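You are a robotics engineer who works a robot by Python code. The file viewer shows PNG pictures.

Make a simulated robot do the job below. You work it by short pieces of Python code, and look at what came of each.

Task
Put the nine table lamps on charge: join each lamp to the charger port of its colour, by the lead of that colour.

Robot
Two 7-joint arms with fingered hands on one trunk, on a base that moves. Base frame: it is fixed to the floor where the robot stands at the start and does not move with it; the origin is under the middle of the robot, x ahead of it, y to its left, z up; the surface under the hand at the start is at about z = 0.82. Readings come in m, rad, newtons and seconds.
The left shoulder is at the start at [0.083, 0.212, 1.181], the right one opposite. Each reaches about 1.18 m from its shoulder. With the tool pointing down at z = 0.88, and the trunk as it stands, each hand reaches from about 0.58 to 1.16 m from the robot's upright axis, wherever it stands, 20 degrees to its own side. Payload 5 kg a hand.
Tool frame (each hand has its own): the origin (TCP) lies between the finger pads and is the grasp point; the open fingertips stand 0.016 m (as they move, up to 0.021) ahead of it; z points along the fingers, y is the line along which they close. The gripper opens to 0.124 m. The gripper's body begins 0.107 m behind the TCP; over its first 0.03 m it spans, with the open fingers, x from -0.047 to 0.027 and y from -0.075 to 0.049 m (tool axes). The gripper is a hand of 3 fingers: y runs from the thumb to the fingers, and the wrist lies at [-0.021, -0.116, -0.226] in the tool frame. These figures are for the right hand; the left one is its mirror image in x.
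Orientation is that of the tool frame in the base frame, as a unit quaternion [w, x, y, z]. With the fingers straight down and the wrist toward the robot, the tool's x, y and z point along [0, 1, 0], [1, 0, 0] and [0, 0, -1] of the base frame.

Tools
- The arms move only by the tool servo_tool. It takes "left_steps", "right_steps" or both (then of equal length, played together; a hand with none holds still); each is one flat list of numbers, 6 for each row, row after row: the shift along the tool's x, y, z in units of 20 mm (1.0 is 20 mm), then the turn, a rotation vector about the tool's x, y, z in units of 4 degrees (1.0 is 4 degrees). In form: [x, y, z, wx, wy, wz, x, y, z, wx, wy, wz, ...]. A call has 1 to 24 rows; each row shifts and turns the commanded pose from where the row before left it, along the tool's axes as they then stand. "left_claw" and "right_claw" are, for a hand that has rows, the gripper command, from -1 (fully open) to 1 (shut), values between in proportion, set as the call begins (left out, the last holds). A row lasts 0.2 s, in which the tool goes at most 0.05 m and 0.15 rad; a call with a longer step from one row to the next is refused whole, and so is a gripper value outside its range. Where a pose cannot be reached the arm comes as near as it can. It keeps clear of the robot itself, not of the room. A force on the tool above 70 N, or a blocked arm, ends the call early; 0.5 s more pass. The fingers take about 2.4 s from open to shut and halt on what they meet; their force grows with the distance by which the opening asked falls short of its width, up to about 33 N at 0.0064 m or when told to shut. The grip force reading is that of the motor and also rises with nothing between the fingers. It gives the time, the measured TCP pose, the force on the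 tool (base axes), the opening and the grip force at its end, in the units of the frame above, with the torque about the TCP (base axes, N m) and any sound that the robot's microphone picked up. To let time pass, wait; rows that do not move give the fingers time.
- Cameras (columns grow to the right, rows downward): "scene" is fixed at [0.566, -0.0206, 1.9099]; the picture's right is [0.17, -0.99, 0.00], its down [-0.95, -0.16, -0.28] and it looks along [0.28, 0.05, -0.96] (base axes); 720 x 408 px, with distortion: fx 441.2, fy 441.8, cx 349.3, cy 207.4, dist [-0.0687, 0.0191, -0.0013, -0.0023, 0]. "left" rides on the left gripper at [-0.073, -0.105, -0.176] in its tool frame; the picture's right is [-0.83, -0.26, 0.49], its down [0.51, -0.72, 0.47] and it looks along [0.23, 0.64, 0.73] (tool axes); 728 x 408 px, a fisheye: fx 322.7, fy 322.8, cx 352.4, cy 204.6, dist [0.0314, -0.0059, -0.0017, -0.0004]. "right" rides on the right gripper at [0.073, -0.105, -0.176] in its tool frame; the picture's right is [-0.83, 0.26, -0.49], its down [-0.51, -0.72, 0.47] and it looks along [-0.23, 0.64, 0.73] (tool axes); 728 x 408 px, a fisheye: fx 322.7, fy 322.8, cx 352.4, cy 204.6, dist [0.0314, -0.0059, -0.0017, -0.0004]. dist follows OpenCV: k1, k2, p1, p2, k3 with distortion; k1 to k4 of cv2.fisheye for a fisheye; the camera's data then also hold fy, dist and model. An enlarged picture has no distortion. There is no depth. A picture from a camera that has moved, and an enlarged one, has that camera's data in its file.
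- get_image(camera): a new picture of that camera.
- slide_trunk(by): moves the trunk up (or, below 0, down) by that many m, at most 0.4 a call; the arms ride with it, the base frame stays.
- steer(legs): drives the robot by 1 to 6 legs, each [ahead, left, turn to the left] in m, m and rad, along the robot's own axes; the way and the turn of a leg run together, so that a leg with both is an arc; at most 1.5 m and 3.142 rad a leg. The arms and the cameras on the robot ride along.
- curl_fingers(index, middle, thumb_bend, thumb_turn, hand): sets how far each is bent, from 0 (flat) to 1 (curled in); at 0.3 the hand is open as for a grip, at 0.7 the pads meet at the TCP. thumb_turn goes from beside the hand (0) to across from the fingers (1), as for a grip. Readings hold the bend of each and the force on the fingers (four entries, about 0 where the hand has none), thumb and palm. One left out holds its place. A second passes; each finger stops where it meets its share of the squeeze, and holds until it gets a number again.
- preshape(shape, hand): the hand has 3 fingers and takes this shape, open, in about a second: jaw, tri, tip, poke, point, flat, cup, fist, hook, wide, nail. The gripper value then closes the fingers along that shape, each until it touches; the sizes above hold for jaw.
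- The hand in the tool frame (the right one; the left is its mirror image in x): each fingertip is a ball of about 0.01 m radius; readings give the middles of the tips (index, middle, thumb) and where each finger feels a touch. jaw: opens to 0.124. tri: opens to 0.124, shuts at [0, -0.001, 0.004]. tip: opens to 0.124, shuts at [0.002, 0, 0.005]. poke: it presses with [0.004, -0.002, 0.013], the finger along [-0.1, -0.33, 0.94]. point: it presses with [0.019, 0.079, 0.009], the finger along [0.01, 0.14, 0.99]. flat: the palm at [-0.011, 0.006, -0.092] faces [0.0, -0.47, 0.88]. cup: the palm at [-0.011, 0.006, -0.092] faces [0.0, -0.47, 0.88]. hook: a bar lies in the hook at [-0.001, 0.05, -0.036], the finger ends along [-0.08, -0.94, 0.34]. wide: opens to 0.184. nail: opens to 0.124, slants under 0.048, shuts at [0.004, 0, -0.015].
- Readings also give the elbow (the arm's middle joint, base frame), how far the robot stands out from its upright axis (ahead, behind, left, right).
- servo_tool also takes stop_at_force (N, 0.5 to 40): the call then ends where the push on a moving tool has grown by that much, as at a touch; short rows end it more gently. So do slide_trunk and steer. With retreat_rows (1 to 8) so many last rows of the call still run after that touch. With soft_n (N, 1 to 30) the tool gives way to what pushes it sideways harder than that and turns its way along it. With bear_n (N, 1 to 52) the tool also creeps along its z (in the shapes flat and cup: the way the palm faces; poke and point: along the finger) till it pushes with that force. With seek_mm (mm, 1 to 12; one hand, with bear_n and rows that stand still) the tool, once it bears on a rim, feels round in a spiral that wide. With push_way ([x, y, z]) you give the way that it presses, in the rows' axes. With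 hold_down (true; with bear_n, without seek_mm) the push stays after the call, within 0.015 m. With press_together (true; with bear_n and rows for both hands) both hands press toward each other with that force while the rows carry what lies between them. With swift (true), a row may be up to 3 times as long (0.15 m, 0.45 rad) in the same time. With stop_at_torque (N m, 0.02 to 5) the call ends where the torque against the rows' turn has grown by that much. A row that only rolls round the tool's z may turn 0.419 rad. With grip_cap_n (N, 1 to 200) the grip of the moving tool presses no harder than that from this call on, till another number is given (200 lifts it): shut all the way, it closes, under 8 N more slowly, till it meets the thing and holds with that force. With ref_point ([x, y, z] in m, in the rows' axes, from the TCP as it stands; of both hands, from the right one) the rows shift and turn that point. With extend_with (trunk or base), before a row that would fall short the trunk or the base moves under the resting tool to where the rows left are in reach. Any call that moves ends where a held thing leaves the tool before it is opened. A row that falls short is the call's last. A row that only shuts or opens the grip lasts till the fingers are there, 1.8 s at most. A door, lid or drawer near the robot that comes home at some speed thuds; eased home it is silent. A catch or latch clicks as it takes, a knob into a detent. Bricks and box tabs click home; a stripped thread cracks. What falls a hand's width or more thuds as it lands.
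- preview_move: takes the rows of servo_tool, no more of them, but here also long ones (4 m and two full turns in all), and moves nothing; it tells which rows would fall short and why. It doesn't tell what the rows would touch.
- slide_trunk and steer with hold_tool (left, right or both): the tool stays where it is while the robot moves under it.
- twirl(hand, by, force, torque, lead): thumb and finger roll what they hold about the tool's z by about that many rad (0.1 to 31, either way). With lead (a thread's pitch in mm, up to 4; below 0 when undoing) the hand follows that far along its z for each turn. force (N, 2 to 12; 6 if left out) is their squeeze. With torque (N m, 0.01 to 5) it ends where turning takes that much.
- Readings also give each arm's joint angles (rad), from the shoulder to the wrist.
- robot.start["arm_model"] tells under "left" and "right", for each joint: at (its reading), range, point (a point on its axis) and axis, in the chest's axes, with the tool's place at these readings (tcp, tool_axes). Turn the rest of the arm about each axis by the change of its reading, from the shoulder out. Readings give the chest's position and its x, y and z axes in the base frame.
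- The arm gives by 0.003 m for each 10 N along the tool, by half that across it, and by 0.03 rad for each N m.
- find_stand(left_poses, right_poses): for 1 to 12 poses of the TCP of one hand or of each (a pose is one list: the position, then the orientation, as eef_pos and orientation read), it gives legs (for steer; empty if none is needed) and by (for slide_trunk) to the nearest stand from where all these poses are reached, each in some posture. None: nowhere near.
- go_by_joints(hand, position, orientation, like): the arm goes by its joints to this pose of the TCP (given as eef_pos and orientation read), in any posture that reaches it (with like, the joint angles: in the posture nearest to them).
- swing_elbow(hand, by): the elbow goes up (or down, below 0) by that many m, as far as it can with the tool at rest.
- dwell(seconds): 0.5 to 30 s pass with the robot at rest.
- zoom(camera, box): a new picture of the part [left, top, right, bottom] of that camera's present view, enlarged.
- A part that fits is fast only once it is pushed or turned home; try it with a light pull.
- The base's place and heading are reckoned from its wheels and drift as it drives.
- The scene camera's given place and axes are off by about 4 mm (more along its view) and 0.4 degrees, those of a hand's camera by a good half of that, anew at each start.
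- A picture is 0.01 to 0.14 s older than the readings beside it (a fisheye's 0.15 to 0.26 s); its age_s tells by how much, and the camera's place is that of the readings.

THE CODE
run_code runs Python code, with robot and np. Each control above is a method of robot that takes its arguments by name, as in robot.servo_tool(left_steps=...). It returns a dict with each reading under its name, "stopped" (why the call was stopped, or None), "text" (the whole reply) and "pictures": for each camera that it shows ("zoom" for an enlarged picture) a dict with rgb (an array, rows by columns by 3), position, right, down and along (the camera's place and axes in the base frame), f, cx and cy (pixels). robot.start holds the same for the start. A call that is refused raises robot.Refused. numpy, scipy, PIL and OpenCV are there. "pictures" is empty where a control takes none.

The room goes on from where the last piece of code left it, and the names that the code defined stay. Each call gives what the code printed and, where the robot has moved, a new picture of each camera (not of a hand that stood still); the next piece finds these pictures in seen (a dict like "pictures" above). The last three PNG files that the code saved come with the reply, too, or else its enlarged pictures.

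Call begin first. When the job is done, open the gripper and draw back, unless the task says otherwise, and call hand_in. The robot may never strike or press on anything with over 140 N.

Request:
begin()

```text
The code runs in /workdir/runs/start0.
t: 0.0
left_eef_pos: [0.7262, 0.3021, 1.1535]
left_orientation: [0.0, 0.707, 0.707, 0.0]
left_wrist_force: [-0.4, -0.5, 0.3]
left_wrist_torque: [-0.01, 0.02, -0.04]
left_opening: 0.1238
left_finger_force: 0.0
left_shape: jaw
left_bend: [0.3, 0.3, 0.3, 0.97]
left_finger forces: [0.1, 0.0, 0.1, 0.1, 0.0, 0.0]
left_fingertips: [[-0.0095, 0.0709, 0.0036], [0.0165, 0.0705, 0.0048], [0.0001, -0.0716, 0.0023]]
left_joint angles: [1.716, 0.878, -0.56, 1.955, 1.042, -1.847, 0.677]
left_elbow: [0.3924, 0.5672, 1.0839]
right_eef_pos: [0.6958, -0.2738, 1.092]
right_orientation: [0.0, 0.707, 0.707, 0.0]
right_wrist_force: [-0.9, -0.1, 0.1]
right_wrist_torque: [0.02, 0.0, 0.02]
right_opening: 0.1236
right_finger_force: 0.2
right_shape: jaw
right_bend: [0.3, 0.3, 0.3, 0.97]
right_finger forces: [0.0, 0.1, 0.0, 0.1, 0.0, 0.1]
right_fingertips: [[0.0083, 0.0708, 0.0038], [-0.0157, 0.0721, 0.0042], [0.0002, -0.0713, 0.0017]]
right_joint angles: [0.07, 2.267, 0.515, 2.098, 1.475, -0.829, 1.107]
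right_elbow: [0.2536, -0.5682, 1.4525]
trunk travel left (down, up): [-0.375, 0.188]
robot x, y, heading: [-0.0021, 0.0033, 0.002]
stands out: [0.822, 0.278, 0.665, 0.664]
chest position: [0.0649, 0.0001, 1.1912]
chest axes: [[0.8552, 0.0, -0.5183], [0.0, 1.0, 0.0], [0.5183, 0.0, 0.8552]]
at 0 s; pictures: scene, right, left
```

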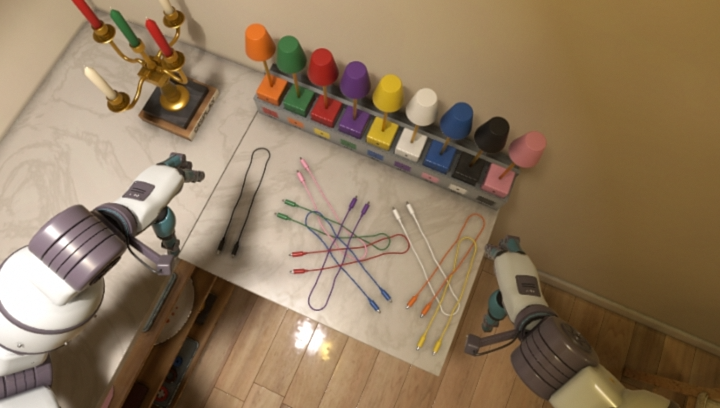

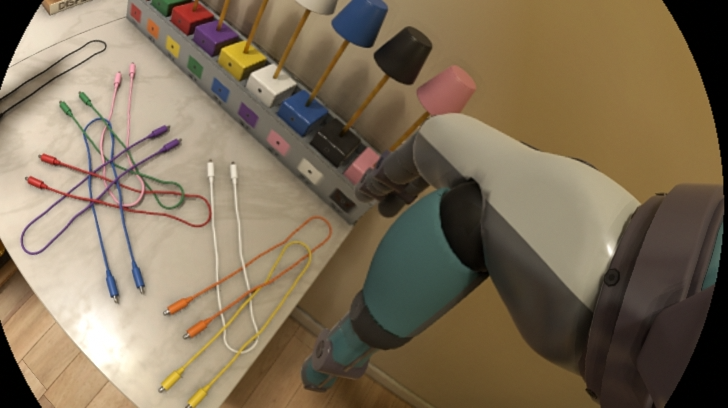

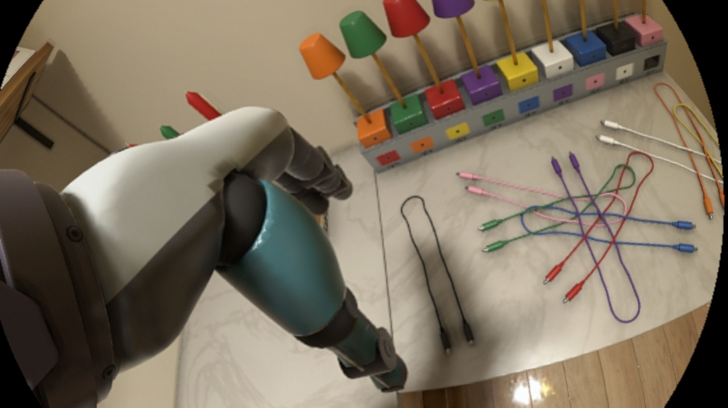

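```python
import numpy as np, cv2, time, json
from PIL import Image
print(robot.start.keys())
print(robot.start["arm_model"])
for k,v in robot.start['pictures'].items():
    print(k,{a:b for a,b in v.items() if a!='rgb'})
z1=robot.zoom(camera='scene',box=[230,10,560,230])
z2=robot.zoom(camera='scene',box=[200,130,520,370])
for z in (z1,z2):
    p=z['pictures']['zoom']; print(p['rgb'].shape,{a:b for a,b in p.items() if a!='rgb'})
print(z1['text'])
```

```text
dict_keys(['stopped', 'text', 't', 'left_eef_pos', 'left_orientation', 'left_wrist_force', 'left_wrist_torque', 'left_opening', 'left_finger_force', 'left_shape', 'left_bend', 'left_finger forces', 'left_fingertips', 'left_joint angles', 'left_elbow', 'right_eef_pos', 'right_orientation', 'right_wrist_force', 'right_wrist_torque', 'right_opening', 'right_finger_force', 'right_shape', 'right_bend', 'right_finger forces', 'right_fingertips', 'right_joint angles', 'right_elbow', 'trunk travel left (down, up)', 'robot x, y, heading', 'stands out', 'chest position', 'chest axes', 'pictures', 'arm_model'])
{'left': {'at': [1.71548, 0.87877, -0.5599, 1.95494, 1.04179, -1.84691, 0.67719], 'range': [[-1.15192, 2.96706], [-0.40143, 2.56563], [-2.56563, 2.56563], [0.03491, 2.51327], [-2.86234, 2.86234], [-2.00713, 2.00713], [-3.00197, 3.00197]], 'point': [[0.02, 0.1279, 0.0], [0.02, 0.2117, 0.0], [0.1106, 0.3222, 0.0132], [0.3322, 0.5679, 0.0762], [0.3606, 0.5038, 0.2041], [0.3682, 0.3228, 0.4436], [0.4192, 0.3228, 0.4232]], 'axis': [[0.0, -1.0, 0.0], [-0.1442, 0.0, 0.9896], [-0.6315, -0.7699, -0.092], [0.7221, -0.5407, -0.4315], [-0.0252, 0.6028, -0.7975], [-0.2324, -0.7794, -0.5818], [-0.9286, 0.0, 0.371]], 'slides': [False, False, False, False, False, False, False], 'tcp': [0.5841, 0.3014, 0.3107], 'tool_axes': [[-0.0001, 1.0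, -0.0001], [0.8552, 0.0001, 0.5183], [0.5183, 0.0, -0.8552]]}, 'right': {'at': [0.06999, 2.26736, 0.51452, 2.09841, 1.47411, -0.82851, 1.10654], 'range': [[-1.15192, 2.96706], [-0.40143, 2.56563], [-2.56563, 2.56563], [0.03491, 2.51327], [-2.86234, 2.86234], [-2.00713, 2.00713], [-3.00197, 3.00197]], 'point': [[0.02, -0.128, 0.0], [0.02, -0.2117, 0.0], [0.0136, -0.3218, 0.0918], [0.0288, -0.5674, 0.3219], [0.1486, -0.4923, 0.3575], [0.3738, -0.2944, 0.3742], [0.4249, -0.2944, 0.3539]], 'axis': [[0.0, -1.0, 0.0], [-0.9975, 0.0, -0.07], [-0.0449, -0.7671, 0.64], [-0.5377, 0.5585, 0.6317], [0.75, 0.659, 0.0557], [0.3315, -0.4475, 0.8305], [0.9288, 0.0001, -0.3707]], 'slides': [False, False, False, False, False, False, False], 'tcp': [0.5898, -0.2731, 0.2415], 'tool_axes': [[-0.0002, 1.0, -0.0001], [0.855, 0.0002, 0.5187], [0.5187, 0.0, -0.855]]}}
scene {'position': array([ 0.566 , -0.0206,  1.9099]), 'right': array([ 0.1707, -0.9853,  0.    ]), 'down': array([-0.9451, -0.1637, -0.2827]), 'along': array([ 0.2785,  0.0482, -0.9592]), 'f': 441.2, 'cx': 349.3, 'cy': 207.4, 'fy': 441.8, 'dist': array([-0.0687,  0.0191, -0.0013, -0.0023,  0.    ]), 'model': 'radial', 'age_s': 0.077}
right {'position': array([ 0.5899, -0.1984,  1.268 ]), 'right': array([ 0.2621, -0.8308,  0.491 ]), 'down': array([-0.7215, -0.5066, -0.472 ]), 'along': array([ 0.6409, -0.2305, -0.7322]), 'f': 322.7, 'cx': 352.4, 'cy': 204.6, 'fy': 322.8, 'dist': array([ 0.0314, -0.0059, -0.0017, -0.0004]), 'model': 'fisheye', 'age_s': 0.235}
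left {'position': array([0.6227, 0.2294, 1.3299]), 'right': array([-0.2634, -0.8293, -0.493 ]), 'down': array([-0.721 ,  0.5087, -0.4706]), 'along': array([ 0.6409,  0.2315, -0.7318]), 'f': 322.7, 'cx': 352.4, 'cy': 204.6, 'fy': 322.8, 'dist': array([ 0.0314, -0.0059, -0.0017, -0.0004]), 'model': 'fisheye', 'age_s': 0.196}
(411, 720, 3) {'position': array([ 0.566 , -0.0206,  1.9099]), 'right': array([ 0.1707, -0.9853,  0.    ]), 'down': array([-0.9451, -0.1637, -0.2827]), 'along': array([ 0.2785,  0.0482, -0.9592]), 'f': 804.0, 'cx': 272.0, 'cy': 369.1, 'age_s': 0.077}
(411, 720, 3) {'position': array([ 0.566 , -0.0206,  1.9099]), 'right': array([ 0.1707, -0.9853,  0.    ]), 'down': array([-0.9451, -0.1637, -0.2827]), 'along': array([ 0.2785,  0.0482, -0.9592]), 'f': 742.9, 'cx': 340.2, 'cy': 131.7, 'age_s': 0.077}
1.82 times; it has an f, cx and cy of its own
at 0 s; pictures: 002_zoom.png, 003_zoom.png
```

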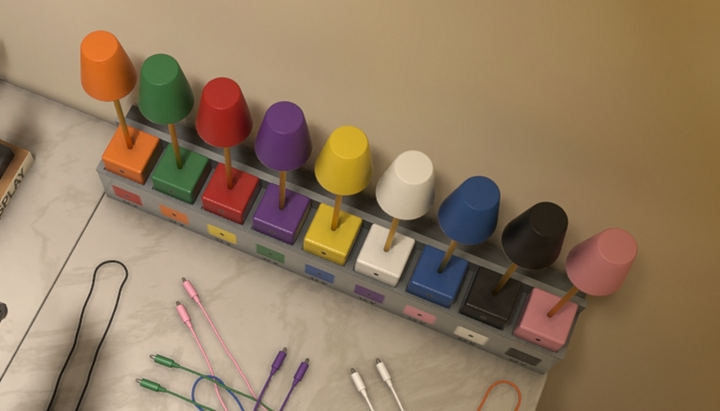

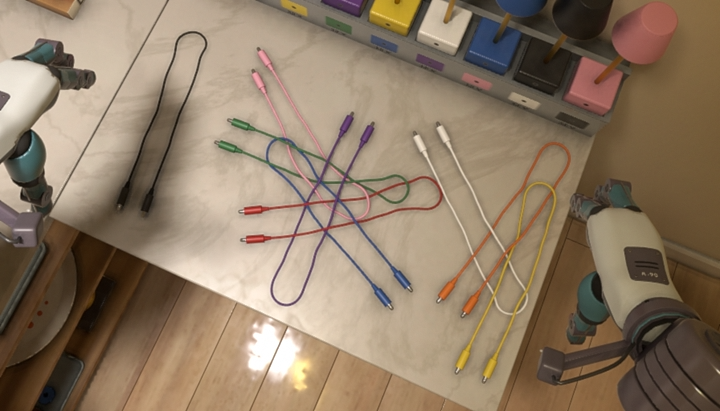

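```python
z1=robot.zoom(camera='left',box=[345,60,535,180])
z2=robot.zoom(camera='left',box=[500,10,690,130])
z3=robot.zoom(camera='right',box=[220,70,400,230])
```

```text
at 0 s; pictures: 004_zoom.png, 005_zoom.png, 006_zoom.png
```

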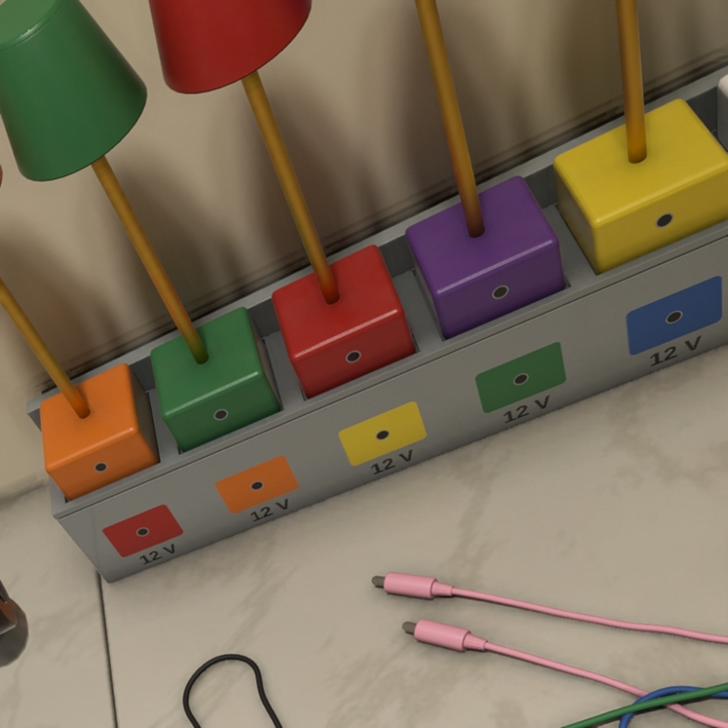

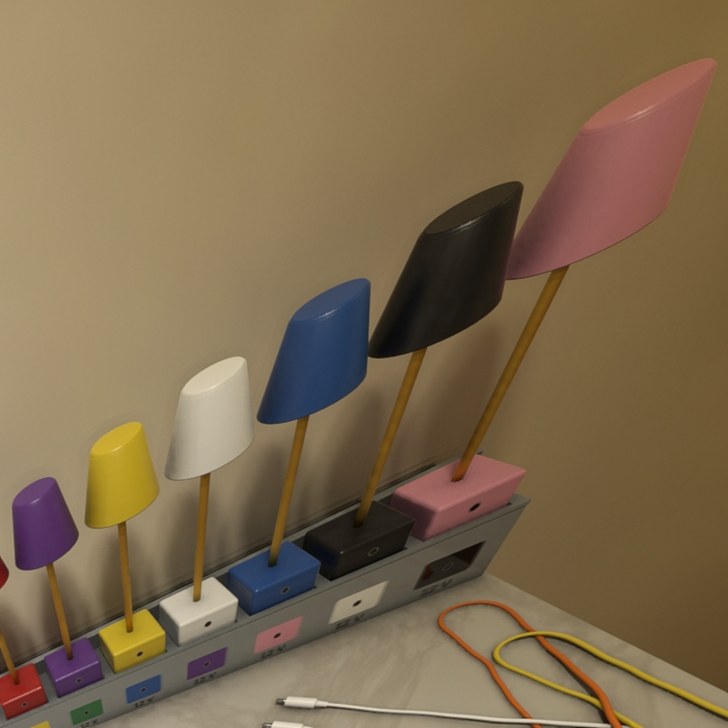

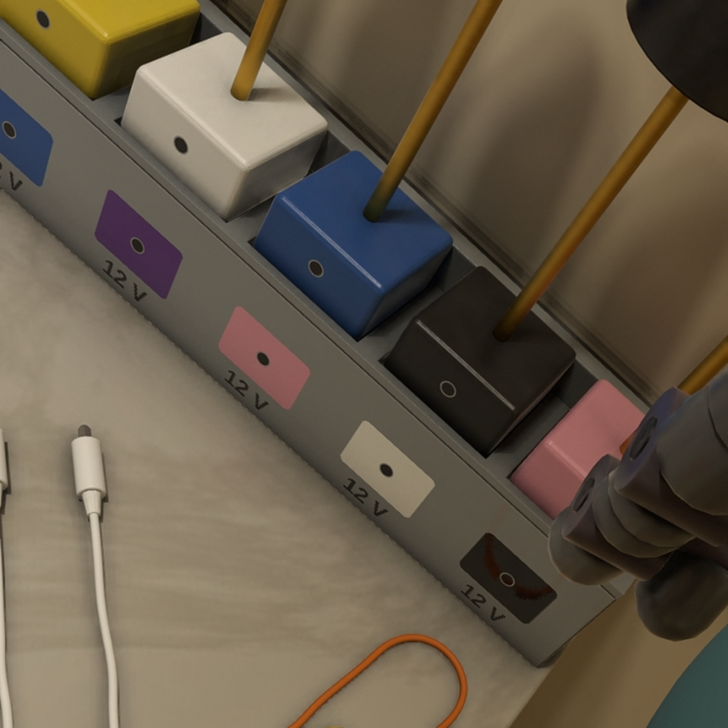

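```python
z1=robot.zoom(camera='scene',box=[265,185,425,285])
z2=robot.zoom(camera='right',box=[10,90,230,290])
z3=robot.zoom(camera='left',box=[470,140,700,300])
```

```text
at 0 s; pictures: 007_zoom.png, 008_zoom.png, 009_zoom.png
```

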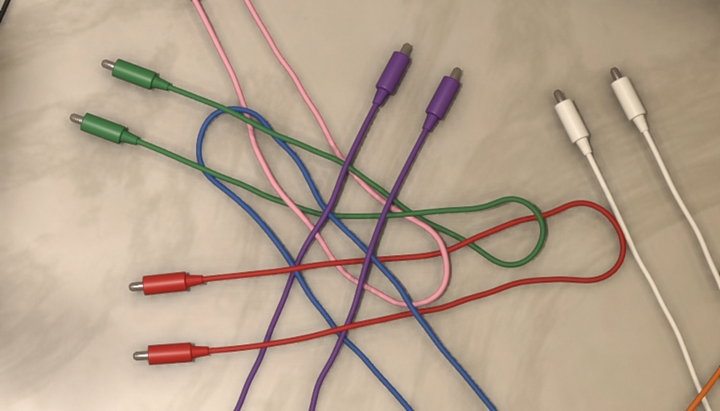

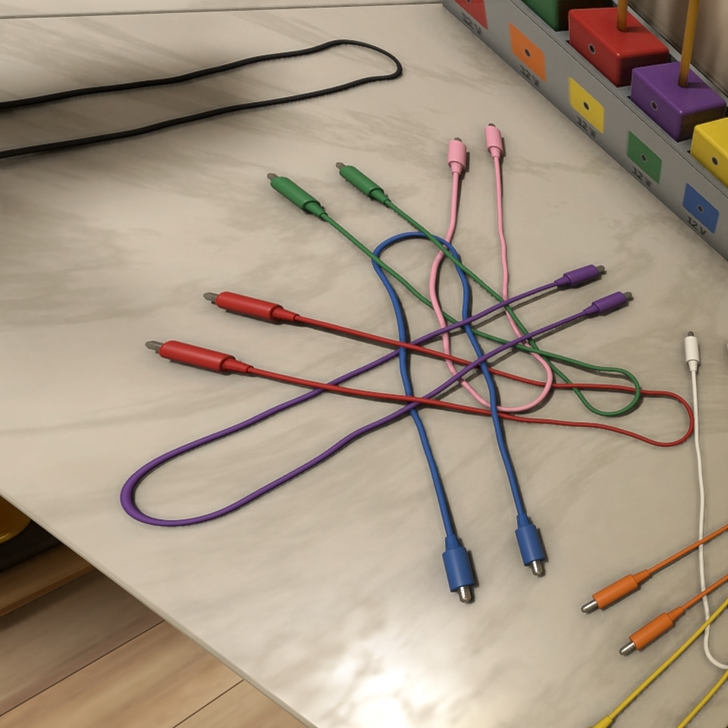

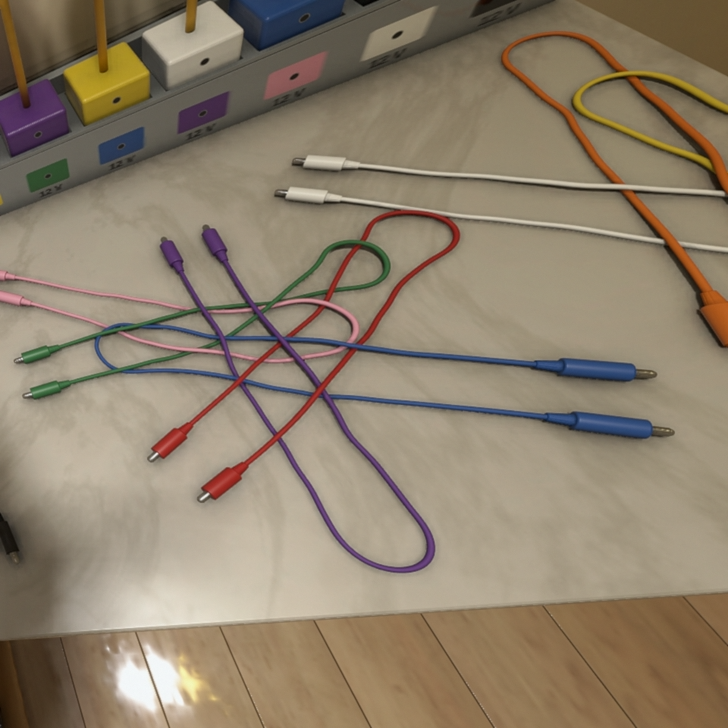

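```python
from scipy.spatial.transform import Rotation as Rot
np.set_printoptions(precision=4,suppress=True,linewidth=160)
def cam_R(p): return np.array([p['right'],p['down'],p['along']]).T
def ray(p,u,v):
    fx=p['f']; fy=p.get('fy',fx); cx=p['cx']; cy=p['cy']
    K=np.array([[fx,0,cx],[0,fy,cy],[0,0,1.]])
    m=p.get('model')
    if m=='fisheye':
        x=(u-cx)/fx; y=(v-cy)/fy; td=np.hypot(x,y); k=p['dist']; t=td
        for i in range(20):
            f=t*(1+k[0]*t**2+k[1]*t**4+k[2]*t**6+k[3]*t**8)-td
            t-=f/(1+3*k[0]*t**2+5*k[1]*t**4+7*k[2]*t**6+9*k[3]*t**8)
        d=np.array([np.sin(t)*x/max(td,1e-9),np.sin(t)*y/max(td,1e-9),np.cos(t)])
    elif m=='radial':
        xy=cv2.undistortPoints(np.array([[[u,v]]],float),K,np.array(p['dist']))[0,0]
        d=np.array([xy[0],xy[1],1])
    else:
        d=np.array([(u-cx)/fx,(v-cy)/fy,1])
    d=cam_R(p)@d
    return np.array(p['position']),d/np.linalg.norm(d)
def proj(p,X):
    X=np.atleast_2d(X); c=(X-p['position'])@cam_R(p)
    fx=p['f']; fy=p.get('fy',fx); cx=p['cx']; cy=p['cy']; m=p.get('model')
    if m=='fisheye':
        r=np.hypot(c[:,0],c[:,1]); t=np.arctan2(r,c[:,2]); k=p['dist']
        td=t*(1+k[0]*t**2+k[1]*t**4+k[2]*t**6+k[3]*t**8)
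        x=c[:,0]/np.maximum(r,1e-9)*td; y=c[:,1]/np.maximum(r,1e-9)*td
    else:
        x=c[:,0]/c[:,2]; y=c[:,1]/c[:,2]
        if m=='radial':
            k1,k2,p1,p2,k3=p['dist']; r2=x*x+y*y; g=1+k1*r2+k2*r2**2+k3*r2**3
            x,y=x*g+2*p1*x*y+p2*(r2+2*x*x), y*g+p1*(r2+2*y*y)+2*p2*x*y
    return np.squeeze(np.stack([fx*x+cx,fy*y+cy],1))
def onz(p,u,v,z):
    o,d=ray(p,u,v); return o+d*(z-o[2])/d[2]
def onplane(p,u,v,P0,n):
    o,d=ray(p,u,v); return o+d*((P0-o)@n)/(d@n)
def tri(rays):
    A=np.zeros((3,3)); b=np.zeros(3)
    for o,d in rays:
        M=np.eye(3)-np.outer(d,d); A+=M; b+=M@o
    X=np.linalg.solve(A,b)
    return X,[round(float(np.linalg.norm(np.cross(X-o,d)))*1000,1) for o,d in rays]
def zoom(cam,box):
    return robot.zoom(camera=cam,box=[int(round(b)) for b in box])['pictures']['zoom']
S=robot.start['pictures']
L,Rr,Sc=S['left'],S['right'],S['scene']
pts={'p_red':((388,158),(137,13),(270,114)),
'p_or':((422,145),(154,30),(295,123)),
'p_ye':((457,131),(175,47),(321,133)),
'p_gr':((493,117),(196,68),(347,144)),
'p_bl':((528,104),(220,90),(375,155)),
'p_pu':((563,91),(248,115),(403,167)),
'p_pi':((595,81),(278,143),(430,178)),
'p_wh':((625,71),(310,173),(458,189)),
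'p_bk':((651,62),(342,200),(486,201))}
for k,(a,b,c) in pts.items():
    print(k,*tri([ray(L,*a),ray(Rr,*b),ray(Sc,*c)]))
zl=z3['pictures']['zoom']; zr=z2['pictures']['zoom']; zs=z1['pictures']['zoom']
for a,b,c in [((150,459),(204,296),(130,286)),((198,498),(146,345),(134,356)),((655,373),(539,576),None),((164,238),(606,269),(409,44))]:
    rs=[ray(zl,*a),ray(zr,*b)]+([ray(zs,*c)] if c else [])
    print(*tri(rs))
```

```text
p_red [1.0914 0.2761 0.86  ] [4.2, 3.8, 7.7]
p_or [1.0761 0.2047 0.8561] [5.6, 3.3, 8.5]
p_ye [1.0584 0.1309 0.8579] [5.3, 4.2, 8.9]
p_gr [1.0369 0.0579 0.8601] [5.5, 4.5, 9.3]
p_bl [ 1.0169 -0.015   0.8625] [4.0, 3.1, 6.3]
p_pu [ 0.9952 -0.0889  0.8663] [3.0, 2.9, 5.1]
p_pi [ 0.9774 -0.1609  0.864 ] [3.3, 2.9, 5.8]
p_wh [ 0.9592 -0.2344  0.863 ] [3.8, 3.6, 6.8]
p_bk [ 0.94   -0.3041  0.8662] [2.6, 1.7, 4.2]
[0.7314 0.1535 0.8322] [4.1, 2.7, 6.2]
[0.6914 0.1428 0.832 ] [3.7, 2.8, 5.6]
[ 0.6591 -0.1159  0.8326] [0.3, 0.3]
[0.911  0.0129 0.8301] [4.6, 3.0, 7.0]
at 0 s; pictures: none, as the robot has not moved
```

```python
ST=dict(robot.start)
def upd(r):
    for k,v in r.items():
        if k not in('pictures',): ST[k]=v
    return r
def q2R(q): return Rot.from_quat([q[1],q[2],q[3],q[0]]).as_matrix()
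def R2q(R):
    q=Rot.from_matrix(R).as_quat(); return [float(q[3]),float(q[0]),float(q[1]),float(q[2])]
def pose(h): return np.array(ST[h+'_eef_pos'],float),q2R(ST[h+'_orientation'])
def unit(v): v=np.array(v,float); return v/np.linalg.norm(v)
def rows_to(p0,R0,p1,R1,step=0.03,astep=0.12,nmin=1):
    rv=Rot.from_matrix(R0.T@R1).as_rotvec()
    n=max(nmin,int(np.ceil(np.linalg.norm(p1-p0)/step)),int(np.ceil(np.linalg.norm(rv)/astep)))
    out=[];R=R0.copy(); dR=Rot.from_rotvec(rv/n).as_matrix()
    for i in range(n):
        d=R.T@((p1-p0)/n)
        out.append(list(d/0.02)+list(np.degrees(rv/n)/4)); R=R@dR
    return out
def servo(h,rows,claw=None,**kw):
    r=None
    for i in range(0,len(rows),24):
        a={h+'_steps':[float(x) for row in rows[i:i+24] for x in row]}
        if claw is not None: a[h+'_claw']=float(claw)
        r=upd(robot.servo_tool(**a,**kw))
        if r['stopped']: print('STOPPED',r['stopped']); break
    return r
def err(h,p,R):
    p0,R0=pose(h); return np.round((p0-p)*1000,1), round(float(np.degrees(np.linalg.norm(Rot.from_matrix(R.T@R0).as_rotvec()))),2)
def move(h,p,R=None,step=0.03,astep=0.12,claw=None,quiet=False,**kw):
    p0,R0=pose(h); p=np.array(p,float)
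    if R is None: R=R0
    r=servo(h,rows_to(p0,R0,p,R,step,astep),claw,**kw)
    if not quiet: print('move',h,'err',*err(h,p,R),'F',ST[h+'_wrist_force'])
    return r
def show(h):
    for k in ST:
        if k.startswith(h+'_'): print(' ',k,ST[k])
def save(img,name): Image.fromarray(np.ascontiguousarray(img).astype(np.uint8)).save(name)
def pic(cam): 
    r=robot.get_image(camera=cam); return r['pictures'][cam]
r=upd(robot.preshape(shape='tip',hand='right')); print(r['text'])
r=upd(robot.preshape(shape='nail',hand='left')); show('left')
r=upd(robot.servo_tool(left_steps=[0]*6*8,right_steps=[0]*6*8,left_claw=0.75,right_claw=0.75)); print(r['text'])
```

```text
t: 0.9
left_eef_pos: [0.7262, 0.3022, 1.1535]
left_orientation: [0.0, 0.707, 0.707, 0.0]
left_wrist_force: [-0.2, 0.1, -1.1]
left_wrist_torque: [0.0, 0.05, -0.05]
left_opening: 0.1238
left_finger_force: 0.0
left_shape: jaw
left_bend: [0.3, 0.3, 0.3, 0.97]
left_finger forces: [0.1, 0.0, 0.0, 0.0, 0.0, 0.0]
left_fingertips: [[-0.0095, 0.0709, 0.0036], [0.0165, 0.0705, 0.0048], [0.0001, -0.0716, 0.0023]]
left_joint angles: [1.716, 0.88, -0.56, 1.955, 1.042, -1.847, 0.677]
left_elbow: [0.3924, 0.5672, 1.0839]
right_eef_pos: [0.6957, -0.2738, 1.0921]
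right_orientation: [0.0, 0.707, 0.707, 0.0]
right_wrist_force: [0.2, 0.0, -0.9]
right_wrist_torque: [0.03, 0.01, 0.0]
right_opening: 0.1192
right_finger_force: 0.0
right_shape: tip
right_bend: [0.32, 0.9, 0.3, 0.97]
right_finger forces: [0.1, 0.1, 0.0, 0.0, 0.0, 0.0]
right_fingertips: [[0.0009, 0.0678, 0.0033], [-0.0126, -0.0046, -0.0499], [0.0002, -0.0713, 0.0017]]
right_joint angles: [0.07, 2.267, 0.515, 2.098, 1.473, -0.829, 1.107]
right_elbow: [0.2536, -0.5682, 1.4525]
trunk travel left (down, up): [-0.375, 0.188]
robot x, y, heading: [-0.0021, 0.0033, 0.002]
stands out: [0.822, 0.278, 0.665, 0.664]
chest position: [0.0649, 0.0001, 1.1912]
chest axes: [[0.8552, 0.0, -0.5183], [0.0, 1.0, 0.0], [0.5183, 0.0, 0.8552]]
  left_eef_pos [0.7261, 0.3021, 1.1536]
  left_orientation [0.0, 0.707, 0.707, 0.0]
  left_wrist_force [-0.1, -0.1, -0.1]
  left_wrist_torque [0.01, -0.01, 0.0]
  left_opening 0.1192
  left_finger_force 0.0
  left_shape nail
  left_bend [0.32, 0.9, 0.3, 0.97]
  left_finger forces [0.0, 0.0, 0.0, 0.0, 0.0, 0.0]
  left_fingertips [[-0.001, 0.0677, 0.004], [0.0128, -0.003, -0.051], [0.0001, -0.0716, 0.0023]]
  left_joint angles [1.716, 0.878, -0.56, 1.955, 1.042, -1.847, 0.677]
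  left_elbow [0.3924, 0.5672, 1.0839]
t: 5.8
left_eef_pos: [0.7262, 0.3022, 1.1535]
left_orientation: [0.0, 0.707, 0.707, 0.0]
left_wrist_force: [0.6, 0.5, -0.7]
left_mean force: [-0.11, 0.02, 0.02]
left_wrist_torque: [0.01, 0.02, 0.01]
left_opening: 0.0156
left_finger_force: 0.1
left_shape: nail
left_bend: [0.73, 0.93, 0.5, 1.0]
left_finger forces: [0.1, 0.0, 0.0, 0.1, 0.0, 0.0]
left_fingertips: [[-0.0046, 0.0181, -0.0143], [0.0126, -0.0043, -0.0572], [-0.0029, -0.0184, -0.0163]]
left_joint angles: [1.716, 0.878, -0.56, 1.955, 1.042, -1.847, 0.677]
left_elbow: [0.3924, 0.5672, 1.0839]
right_eef_pos: [0.6958, -0.2738, 1.092]
right_orientation: [0.0, 0.707, 0.707, 0.0]
right_wrist_force: [0.0, -0.4, -0.4]
right_mean force: [0.2, 0.19, 0.01]
right_wrist_torque: [-0.02, 0.0, 0.01]
right_opening: 0.0153
right_finger_force: 0.1
right_shape: tip
right_bend: [0.64, 0.93, 0.65, 1.0]
right_finger forces: [0.0, 0.0, 0.1, 0.1, 0.0, 0.1]
right_fingertips: [[0.0018, 0.0167, 0.005], [-0.0131, -0.0036, -0.0573], [0.0, -0.0187, 0.004]]
right_joint angles: [0.07, 2.267, 0.515, 2.098, 1.475, -0.829, 1.107]
right_elbow: [0.2536, -0.5682, 1.4525]
left joints allow a turn about the tool's z of: [3.491, -2.443]
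right joints allow a turn about the tool's z of: [2.094, -3.665]
trunk travel left (down, up): [-0.375, 0.188]
robot x, y, heading: [-0.0021, 0.0033, 0.002]
stands out: [0.798, 0.278, 0.665, 0.664]
chest position: [0.0649, 0.0001, 1.1912]
chest axes: [[0.8552, 0.0, -0.5183], [0.0, 1.0, 0.0], [0.5183, 0.0, 0.8552]]
at 6 s; pictures: scene, right, left
```

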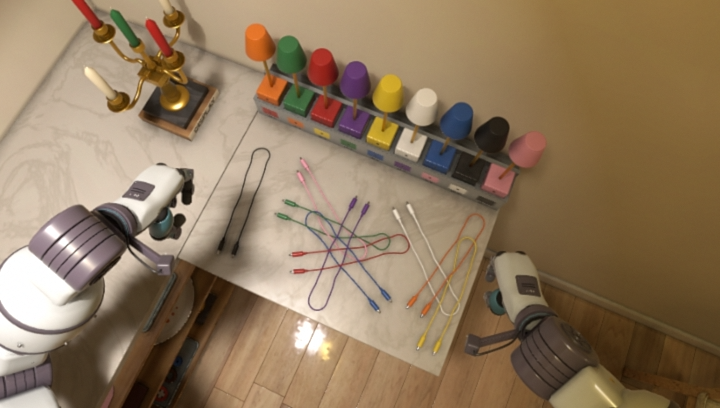

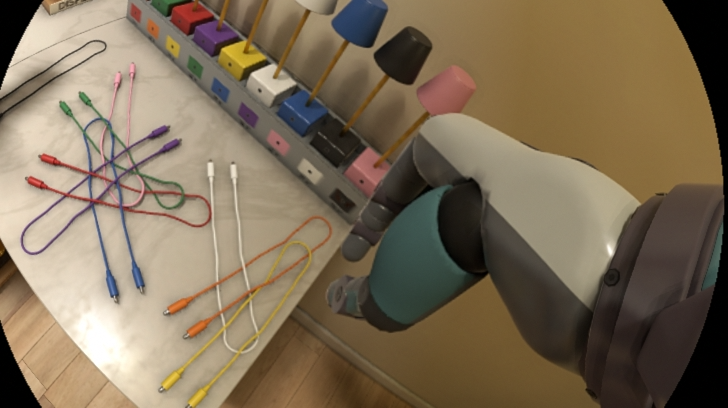

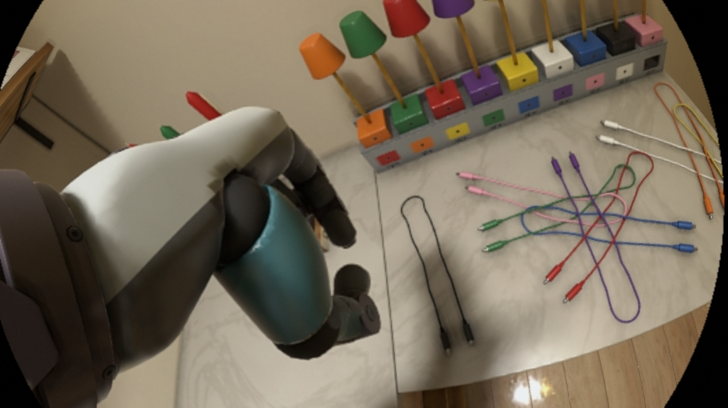

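```python
from scipy.optimize import least_squares
AM=robot.start['arm_model']
def rotm(a,t):
    K=np.array([[0,-a[2],a[1]],[a[2],0,-a[0]],[-a[1],a[0],0]]); return np.eye(3)+np.sin(t)*K+(1-np.cos(t))*K@K
MD={h:dict(at=np.array(AM[h]['at']),rg=np.array(AM[h]['range']),pt=np.array(AM[h]['point']),ax=np.array([unit(a) for a in AM[h]['axis']]),tcp=np.array(AM[h]['tcp']),Rt=Rot.from_matrix(np.array(AM[h]['tool_axes']).T).as_matrix()) for h in AM}
def chest(): return np.array(ST['chest position']),np.array(ST['chest axes']).T
def fk(h,q,ch=None,full=False):
    m=MD[h]; t,R=ch if ch is not None else chest()
    pts=[];axs=[]
    for i in range(7):
        pts.append(R@m['pt'][i]+t); axs.append(R@m['ax'][i])
        Ri=rotm(m['ax'][i],q[i]-m['at'][i]); t=t+R@(m['pt'][i]-Ri@m['pt'][i]); R=R@Ri
    p=R@m['tcp']+t; Rt=R@m['Rt']
    return (p,Rt,np.array(pts),np.array(axs)) if full else (p,Rt)
def logR(R):
    return Rot.from_matrix(R).as_rotvec()
def ik(h,p,R,q0,ch=None,it=80,mid=0.15):
    m=MD[h]; q=np.array(q0,float); lo,hi=m['rg'][:,0],m['rg'][:,1]
    for k in range(it):
        pp,RR,pts,axs=fk(h,q,ch,True)
        e=np.r_[p-pp,0.3*logR(R@RR.T)]
        J=np.vstack([np.cross(axs,pp-pts).T,0.3*axs.T])
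        Jp=J.T@np.linalg.inv(J@J.T+1e-4*np.eye(6))
        g=-0.05*(1/np.maximum(hi-q,0.05)**2-1/np.maximum(q-lo,0.05)**2)
        g=np.clip(g,-0.3,0.3)*(k<it-8)
        dq=Jp@e+(np.eye(7)-Jp@J)@g*mid*4
        dq*=min(1,0.4/max(np.abs(dq).max(),1e-9))
        q=np.clip(q+dq,lo,hi)
    pp,RR,pts,axs=fk(h,q,ch,True)
    return q,np.linalg.norm(np.r_[p-pp,0.3*logR(R@RR.T)]),float(np.minimum(hi-q,q-lo).min()),pts
for h in('left','right'):
    p,R=fk(h,ST[h+'_joint angles']); print(p-pose(h)[0],logR(R@pose(h)[1].T))
def utool(h,th,mode='C'):
    s=(1 if h=='right' else -1)*(1 if mode=='C' else -1); t=np.radians(th)
    return np.array([s*np.cos(t),0,np.sin(t)]), np.array([-s*np.sin(t),0,np.cos(t)])   # plug dir, down dir (tool axes)
def gripR(h,yaw,th,mode='C',roll=0,pitch=0):
    u,d=utool(h,th,mode); a=np.radians(yaw)
    U=np.array([np.cos(a),np.sin(a),0]); D=np.array([0,0,-1.])
    R=np.array([U,D,np.cross(U,D)]).T@np.array([u,d,np.cross(u,d)])
    return rotm(np.cross(U,-D),np.radians(pitch))@rotm(U,np.radians(roll))@R
rng=np.random.default_rng(0)
def best_ik(h,p,R,n=5,ch=None):
    m=MD[h]; out=[]
    seeds=[MD['right']['at'] if h=='right' else MD['left']['at']]+[rng.uniform(m['rg'][:,0],m['rg'][:,1]) for i in range(n)]
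    for s in seeds:
        q,e,mg,pts=ik(h,p,R,s,ch,it=50)
        if e<0.002 and pts[3][2]>0.98: out.append((mg,q,pts))
    return max(out,key=lambda x:x[0]) if out else None
t0=time.time()
for h,P in(('right',[0.92,-0.29,0.86]),('right',[1.0,0,0.86]),('left',[1.0,0,0.86]),('left',[1.07,0.28,0.86])):
    for mode in 'CA':
        for th in (30,45):
            b=best_ik(h,np.array(P),gripR(h,-14.7,th,mode))
            print(h,P,mode,th,None if b is None else (round(b[0],2),b[1].round(2),b[2][3].round(2)))
print(time.time()-t0)
```

```text
[-0.0007 -0.0012  0.0009] [-0.0002 -0.0003 -0.0009]
[-0.0013  0.0008  0.0003] [ 0.001  -0.0002 -0.0009]
right [0.92, -0.29, 0.86] C 30 None
right [0.92, -0.29, 0.86] C 45 (0.38, array([ 2.18,  0.54, -2.06,  1.49, -2.32,  1.63,  0.06]), array([ 0.51, -0.43,  1.19]))
right [0.92, -0.29, 0.86] A 30 (0.95, array([ 1.81,  0.89, -1.34,  1.42, -1.53,  0.75,  2.05]), array([ 0.4 , -0.56,  1.09]))
right [0.92, -0.29, 0.86] A 45 (0.22, array([-0.68,  2.34,  0.7 ,  1.57,  0.38, -0.01,  0.46]), array([ 0.42, -0.54,  1.27]))
right [1.0, 0, 0.86] C 30 (0.05, array([ 1.67, -0.35, -0.25,  0.55, -0.73, -1.74,  2.31]), array([ 0.5 , -0.04,  1.02]))
right [1.0, 0, 0.86] C 45 (0.31, array([ 2.06, -0.1 , -2.  ,  0.78, -2.2 ,  1.65, -0.08]), array([ 0.55, -0.13,  1.14]))
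right [1.0, 0, 0.86] A 30 None
right [1.0, 0, 0.86] A 45 (0.16, array([ 2.31,  0.32, -2.25,  1.3 , -2.37,  0.23, -2.84]), array([ 0.54, -0.34,  1.25]))
left [1.0, 0, 0.86] C 30 (0.53, array([ 2.11,  0.13, -1.9 ,  1.08, -2.23,  1.43, -0.53]), array([0.56, 0.24, 1.17]))
left [1.0, 0, 0.86] C 45 (0.45, array([ 2.13,  0.17, -2.01,  1.23, -2.41,  1.36, -0.19]), array([0.56, 0.26, 1.17]))
left [1.0, 0, 0.86] A 30 (0.67, array([ 1.78,  0.27, -1.03,  0.85,  1.63, -1.11, -1.65]), array([0.53, 0.31, 1.04]))
left [1.0, 0, 0.86] A 45 (0.8, array([ 1.71,  0.4 , -1.11,  1.09, -1.48,  0.81,  1.42]), array([0.51, 0.37, 1.02]))
left [1.07, 0.28, 0.86] C 30 None
left [1.07, 0.28, 0.86] C 45 None
left [1.07, 0.28, 0.86] A 30 None
left [1.07, 0.28, 0.86] A 45 (0.37, array([ 1.93,  0.43, -1.49,  0.4 , -0.67,  1.1 ,  0.69]), array([0.52, 0.38, 1.1 ]))
1.3807313442230225
at 6 s; pictures: none, as the robot has not moved
```

```python
def ik(h,p,R,q0,ch=None,it=60,mid=1.0):
    m=MD[h]; q=np.array(q0,float); lo,hi=m['rg'][:,0],m['rg'][:,1]
    for k in range(it):
        pp,RR,pts,axs=fk(h,q,ch,True)
        e=np.r_[p-pp,0.3*logR(R@RR.T)]
        J=np.vstack([np.cross(axs,pp-pts).T,0.3*axs.T])
        Jp=J.T@np.linalg.inv(J@J.T+(1e-4+0.05*e@e)*np.eye(6))
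        dq=Jp@e
        if k<it-8 and mid>0:
            N=np.linalg.svd(J)[2][-1]
            g=-(np.exp(-4*(hi-q))-np.exp(-4*(q-lo)))
            dq=dq+N*np.clip(N@g*1.0*mid,-0.08,0.08)
        dq*=min(1,0.4/max(np.abs(dq).max(),1e-9))
        q=np.clip(q+dq,lo,hi)
    pp,RR,pts,axs=fk(h,q,ch,True)
    return q,np.linalg.norm(np.r_[p-pp,0.3*logR(R@RR.T)]),float(np.minimum(hi-q,q-lo).min()),pts
def all_ik(h,p,R,n=14,ch=None):
    m=MD[h]; out=[]
    seeds=[m['at']]+[rng.uniform(m['rg'][:,0],m['rg'][:,1]) for i in range(n)]
    for s in seeds:
        q,e,mg,pts=ik(h,p,R,s,ch,it=60)
        if e<0.002 and pts[3][2]>0.98: out.append((mg,q,pts))
    return sorted(out,key=lambda x:-x[0])
def chest_at(x,y,hd,dz=0):
    Rz=rotm([0,0,1],np.radians(hd)); return Rz@np.array([0.067,-0.003,1.1912+dz])+[x,y,0], Rz@np.array(robot.start['chest axes']).T
ch=chest_at(0.15,0.12,-14.7)
t0=time.time()
for h,P in(('right',[0.92,-0.29,0.86]),('right',[1.0,0,0.86]),('right',[1.07,0.28,0.86]),('left',[0.92,-0.29,0.86]),('left',[1.0,0,0.86]),('left',[1.07,0.28,0.86])):
    for roll in (0,20,40,60):
        R=gripR(h,-14.7,40,'C',roll*(1 if h=='right' else -1))
        b=all_ik(h,np.array(P),R,ch=ch)
        print(h,P,roll,(R@np.array([-0.021*(1 if h=='right' else -1),-0.116,-0.226])).round(2),None if not b else (round(b[0][0],2),b[0][1].round(2),b[0][2][3].round(2)))
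print(time.time()-t0)
```

```text
right [0.92, -0.29, 0.86] 0 [-0.13  0.15  0.16] (0.38, array([ 2.24,  0.55, -2.08,  1.77, -2.33,  1.63,  0.03]), array([ 0.53, -0.43,  1.21]))
right [0.92, -0.29, 0.86] 20 [-0.14  0.09  0.19] (0.55, array([ 2.13,  0.73, -1.87,  1.82, -2.31,  1.43,  0.02]), array([ 0.47, -0.49,  1.17]))
right [0.92, -0.29, 0.86] 40 [-0.16  0.03  0.2 ] (0.63, array([ 1.96,  0.87, -1.63,  1.84, -2.24,  1.21, -0.01]), array([ 0.41, -0.52,  1.13]))
right [0.92, -0.29, 0.86] 60 [-0.18 -0.04  0.18] (0.7, array([ 1.98,  0.97, -1.69,  1.82, -2.04,  0.84, -0.  ]), array([ 0.37, -0.55,  1.14]))
right [1.0, 0, 0.86] 0 [-0.13  0.15  0.16] (0.3, array([ 2.21, -0.04, -2.07,  1.36, -2.06,  1.7 ,  0.12]), array([ 0.65, -0.18,  1.21]))
right [1.0, 0, 0.86] 20 [-0.14  0.09  0.19] (0.49, array([ 2.18,  0.13, -1.93,  1.5 , -2.1 ,  1.52,  0.25]), array([ 0.63, -0.26,  1.2 ]))
right [1.0, 0, 0.86] 40 [-0.16  0.03  0.2 ] (0.69, array([ 2.09,  0.3 , -1.8 ,  1.61, -2.17,  1.31,  0.34]), array([ 0.6 , -0.33,  1.16]))
right [1.0, 0, 0.86] 60 [-0.18 -0.04  0.18] (0.63, array([ 1.95,  0.44, -1.66,  1.69, -2.24,  1.07,  0.4 ]), array([ 0.56, -0.39,  1.11]))
right [1.07, 0.28, 0.86] 0 [-0.13  0.15  0.16] None
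right [1.07, 0.28, 0.86] 20 [-0.14  0.09  0.19] None
right [1.07, 0.28, 0.86] 40 [-0.16  0.03  0.2 ] (0.07, array([ 2.07, -0.33, -1.84,  0.94,  1.13, -1.29, -2.86]), array([ 0.65, -0.04,  1.15]))
right [1.07, 0.28, 0.86] 60 [-0.18 -0.04  0.18] (0.25, array([ 1.97, -0.15, -1.69,  1.15, -2.19,  1.09,  0.46]), array([ 0.65, -0.12,  1.11]))
left [0.92, -0.29, 0.86] 0 [-0.19 -0.07  0.16] (0.18, array([ 2.15, -0.23, -2.01,  1.13, -2.07,  1.75,  0.06]), array([0.69, 0.05, 1.18]))
left [0.92, -0.29, 0.86] 20 [-0.17 -0.01  0.19] (0.34, array([ 2.14, -0.06, -1.9 ,  1.31, -2.08,  1.55,  0.23]), array([0.73, 0.12, 1.18]))
left [0.92, -0.29, 0.86] 40 [-0.15  0.05  0.2 ] (0.51, array([ 2.08,  0.11, -1.79,  1.46, -2.14,  1.34,  0.37]), array([0.75, 0.2 , 1.16]))
left [0.92, -0.29, 0.86] 60 [-0.14  0.12  0.18] (0.64, array([ 1.99,  0.25, -1.7 ,  1.57, -2.23,  1.08,  0.48]), array([0.76, 0.26, 1.12]))
left [1.0, 0, 0.86] 0 [-0.19 -0.07  0.16] (0.35, array([ 2.25,  0.36, -2.1 ,  1.68, -2.22,  1.65,  0.11]), array([0.76, 0.32, 1.23]))
left [1.0, 0, 0.86] 20 [-0.17 -0.01  0.19] (0.54, array([ 2.17,  0.54, -1.92,  1.76, -2.24,  1.47,  0.14]), array([0.75, 0.4 , 1.19]))
left [1.0, 0, 0.86] 40 [-0.15  0.05  0.2 ] (0.63, array([ 2.02,  0.7 , -1.71,  1.8 , -2.23,  1.25,  0.13]), array([0.73, 0.47, 1.14]))
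left [1.0, 0, 0.86] 60 [-0.14  0.12  0.18] (0.7, array([ 1.84,  0.81, -1.51,  1.81, -2.16,  1.  ,  0.11]), array([0.7 , 0.53, 1.09]))
left [1.07, 0.28, 0.86] 0 [-0.19 -0.07  0.16] (0.33, array([ 2.16,  0.92, -1.98,  1.8 , -2.53,  1.48, -0.22]), array([0.68, 0.57, 1.18]))
left [1.07, 0.28, 0.86] 20 [-0.17 -0.01  0.19] (0.49, array([ 1.99,  1.05, -1.69,  1.79, -2.37,  1.28, -0.29]), array([0.64, 0.62, 1.14]))
left [1.07, 0.28, 0.86] 40 [-0.15  0.05  0.2 ] (0.73, array([ 1.83,  1.13, -1.46,  1.75, -2.13,  1.06, -0.37]), array([0.61, 0.65, 1.12]))
left [1.07, 0.28, 0.86] 60 [-0.14  0.12  0.18] (0.85, array([ 1.66,  1.18, -1.27,  1.67, -1.8 ,  0.86, -0.54]), array([0.58, 0.66, 1.09]))
6.6406004428863525
at 6 s; pictures: none, as the robot has not moved
```

```python
for uv in [(180,257),(438,375),(497,212),(256,112),(100,400)]: print('edge',uv,onz(Sc,*uv,0.822))
zs2=zoom('scene',[200,130,520,370])
save(np.zeros((8,8,3)),'x.png')
PL0={'black1':((120,208),(127,186)),'black2':((144,216),(151,194)),'green1':((227,121),(250,127)),'green2':((215,143),(238,150)),
'pink1':((258,47),(268,66)),'pink2':((253,70),(263,90)),'red1':((239,212),(263,209)),'red2':((240,240),(265,238)),
'purple1':((353,112),(343,133)),'purple2':((373,122),(363,143)),'blue1':((392,309),(378,291)),'blue2':((412,291),(397,273)),
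'white1':((415,132),(425,151)),'white2':((438,122),(448,142)),'orange1':((437,302),(451,283)),'orange2':((462,317),(476,297)),
'yellow1':((457,374),(467,351)),'yellow2':((484,383),(494,360))}
P0={}
for k,(a,b) in PL0.items():
    A=onz(zs2,*a,0.829);B=onz(zs2,*b,0.829); P0[k]=((A*0.4+B*0.6),np.degrees(np.arctan2(*(A-B)[1::-1])))
QF=np.array([2.1,0.5,-1.9,1.7,-2.2,1.4,0])
def fam_ik(h,p,R,ch=None):
    out=[]
    for q7 in(-2.5,-1.2,0,1.2,2.5):
        for s in ([2.1,0.5,-1.9,1.7,-2.2,1.4],[1.8,1.0,-1.3,1.9,-1.8,1.2]):
            q,e,mg,pts=ik(h,p,R,s+[q7],ch,it=40)
            if e<0.002 and q[5]>0 and q[4]<0 and pts[3][2]>0.98: out.append((mg,q,pts))
    return max(out,key=lambda x:x[0]) if out else None
for k,(p,yaw) in P0.items():
    s=f'{k:8s} {p.round(3)} {yaw:6.0f} '
    for bx in(0.0,0.12):
        ch=chest_at(bx,0,0); s+=' |'
        for h in('right','left'):
            b=fam_ik(h,p,gripR(h,yaw,40),ch); s+=' %s %s'%(h[0],'  -        ' if b is None else '%.2f q7%5.1f'%(b[0],b[1][6]))
    print(s)
```

```text
edge (180, 257) [0.6814 0.4303 0.822 ]
edge (438, 375) [ 0.5145 -0.2409  0.822 ]
edge (497, 212) [ 0.9347 -0.3448  0.822 ]
edge (256, 112) [1.1078 0.3342 0.822 ]
edge (100, 400) [0.3195 0.5274 0.822 ]
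black1   [0.729 0.332 0.829]    177  | r 0.00 q7  2.3 l 0.23 q7  1.9 | r 0.36 q7  2.6 l 0.40 q7  2.1
black2   [0.724 0.294 0.829]    176  | r 0.24 q7  2.4 l 0.28 q7  1.9 | r 0.44 q7  2.6 l 0.44 q7  2.1
green1   [0.865 0.185 0.829]     85  | r 0.38 q7 -1.3 l   -         | r 0.18 q7 -1.1 l 0.09 q7  1.0
green2   [0.827 0.195 0.829]     83  | r 0.27 q7 -1.1 l 0.01 q7  0.7 | r 0.11 q7 -1.0 l 0.13 q7  1.0
pink1    [0.977 0.171 0.829]     37  | r 0.41 q7 -0.5 l 0.25 q7  0.0 | r 0.40 q7 -0.2 l 0.22 q7  0.4
pink2    [0.937 0.171 0.829]     36  | r 0.42 q7 -0.4 l 0.24 q7  0.2 | r 0.40 q7 -0.2 l 0.22 q7  0.5
red1     [0.739 0.139 0.829]    107  | r 0.71 q7 -1.9 l 0.03 q7  1.2 | r 0.43 q7 -1.7 l 0.19 q7  1.5
red2     [0.699 0.128 0.829]    104  | r 0.55 q7 -1.8 l 0.10 q7  1.3 | r   -         l 0.23 q7  1.6
purple1  [0.893 0.025 0.829]    -15  | r 0.27 q7  0.2 l 0.47 q7 -0.1 | r 0.24 q7  0.5 l 0.37 q7  0.2
purple2  [ 0.882 -0.007  0.829]    -15  | r 0.27 q7  0.2 l 0.49 q7 -0.1 | r 0.25 q7  0.5 l 0.36 q7  0.2
blue1    [ 0.647 -0.069  0.829]   -132  | r 0.24 q7  1.8 l 0.25 q7  2.5 | r 0.40 q7  2.0 l 0.39 q7 -2.4
blue2    [ 0.677 -0.093  0.829]   -131  | r 0.18 q7  1.7 l 0.26 q7  2.5 | r 0.35 q7  1.9 l 0.46 q7 -2.4
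white1   [ 0.883 -0.09   0.829]     35  | r 0.23 q7 -0.3 l 0.08 q7  0.2 | r 0.16 q7 -0.2 l 0.13 q7  0.6
white2   [ 0.903 -0.122  0.829]     34  | r 0.24 q7 -0.4 l   -         | r 0.16 q7 -0.2 l 0.10 q7  0.5
orange1  [ 0.673 -0.155  0.829]    151  | r 0.49 q7  2.5 l 0.32 q7  2.1 | r 0.40 q7  2.6 l 0.56 q7  2.3
orange2  [ 0.659 -0.192  0.829]    152  | r 0.51 q7  2.5 l 0.33 q7  2.1 | r 0.42 q7  2.6 l 0.51 q7  2.3
yellow1  [ 0.583 -0.191  0.829]    163  | r 0.54 q7  2.5 l 0.55 q7  2.4 | r 0.45 q7  2.5 l 0.51 q7  2.5
yellow2  [ 0.577 -0.229  0.829]    163  | r 0.57 q7  2.4 l 0.47 q7  2.4 | r 0.49 q7  2.5 l 0.50 q7  2.5
at 6 s; pictures: x.png
```

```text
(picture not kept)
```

```python
print('candle tips',tri([ray(Sc,149,21),ray(L,190,94)]),tri([ray(Sc,113,12),ray(L,163,127)]))
print('shade tops',tri([ray(Sc,256,31),ray(L,311,43)]),tri([ray(Sc,535,140),ray(Rr,455,73)]))
for z in(1.0,1.1,1.2): print(z,onz(Sc,88,71,z),onz(Sc,118,100,z))
for h,P in(('right',[0.66,-0.32,1.12]),('left',[0.66,0.25,1.15])):
    R=gripR(h,-14.7,40,'C',35 if h=='right' else -35)
    b=fam_ik(h,np.array(P),R); print(h,b[0],b[1])
    q0=np.array(ST[h+'_joint angles'])
    for t in np.linspace(0,1,9):
        p,RR,pts,ax=fk(h,q0+(b[1]-q0)*t,full=True); print('  ',p.round(2),pts[3].round(2),pts[5].round(2))
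```

```text
candle tips (array([1.0657, 0.4455, 1.2202]), [6.4, 6.4]) (array([1.0859, 0.5325, 1.2074]), [6.8, 6.8])
shade tops (array([1.1316, 0.2684, 1.1398]), [6.4, 6.4]) (array([ 0.987 , -0.3119,  1.1356]), [2.9, 2.9])
1.0 [1.0613 0.7083 1.    ] [0.9968 0.6077 1.    ]
1.1 [1.0069 0.6282 1.1   ] [0.9495 0.5386 1.1   ]
1.2 [0.9524 0.5481 1.2   ] [0.9021 0.4696 1.2   ]
right 0.22875215545988503 [ 2.4003  1.2106 -1.5414  2.2845 -1.8678  1.7303  0.1124]
   [ 0.69 -0.27  1.09] [ 0.26 -0.57  1.45] [ 0.58 -0.29  1.32]
   [ 0.73 -0.35  1.19] [ 0.16 -0.61  1.43] [ 0.54 -0.39  1.34]
   [ 0.72 -0.38  1.25] [ 0.1  -0.65  1.38] [ 0.49 -0.46  1.34]
   [ 0.68 -0.36  1.26] [ 0.06 -0.67  1.32] [ 0.47 -0.49  1.32]
   [ 0.64 -0.32  1.23] [ 0.07 -0.69  1.25] [ 0.46 -0.49  1.29]
   [ 0.6  -0.27  1.17] [ 0.1  -0.69  1.2 ] [ 0.48 -0.46  1.27]
   [ 0.59 -0.25  1.1 ] [ 0.16 -0.68  1.18] [ 0.49 -0.41  1.27]
   [ 0.62 -0.27  1.07] [ 0.22 -0.67  1.19] [ 0.51 -0.34  1.29]
   [ 0.66 -0.32  1.12] [ 0.28 -0.65  1.24] [ 0.5  -0.28  1.32]
left 0.2535011571306667 [ 2.2731  1.2137 -1.3238  2.2598 -1.7661  1.562  -0.3775]
   [0.73 0.3  1.15] [0.39 0.57 1.08] [0.61 0.32 1.38]
   [0.81 0.3  1.25] [0.38 0.58 1.11] [0.6  0.31 1.38]
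   [0.84 0.28 1.38] [0.37 0.59 1.13] [0.58 0.3  1.39]
   [0.79 0.22 1.48] [0.36 0.6  1.15] [0.57 0.29 1.38]
   [0.72 0.13 1.51] [0.35 0.61 1.17] [0.56 0.28 1.38]
   [0.65 0.06 1.44] [0.33 0.62 1.19] [0.54 0.28 1.37]
   [0.63 0.05 1.32] [0.32 0.63 1.2 ] [0.53 0.28 1.37]
   [0.64 0.12 1.21] [0.3  0.64 1.21] [0.52 0.28 1.36]
   [0.66 0.25 1.15] [0.28 0.65 1.22] [0.5  0.29 1.35]
at 6 s; pictures: none, as the robot has not moved
```

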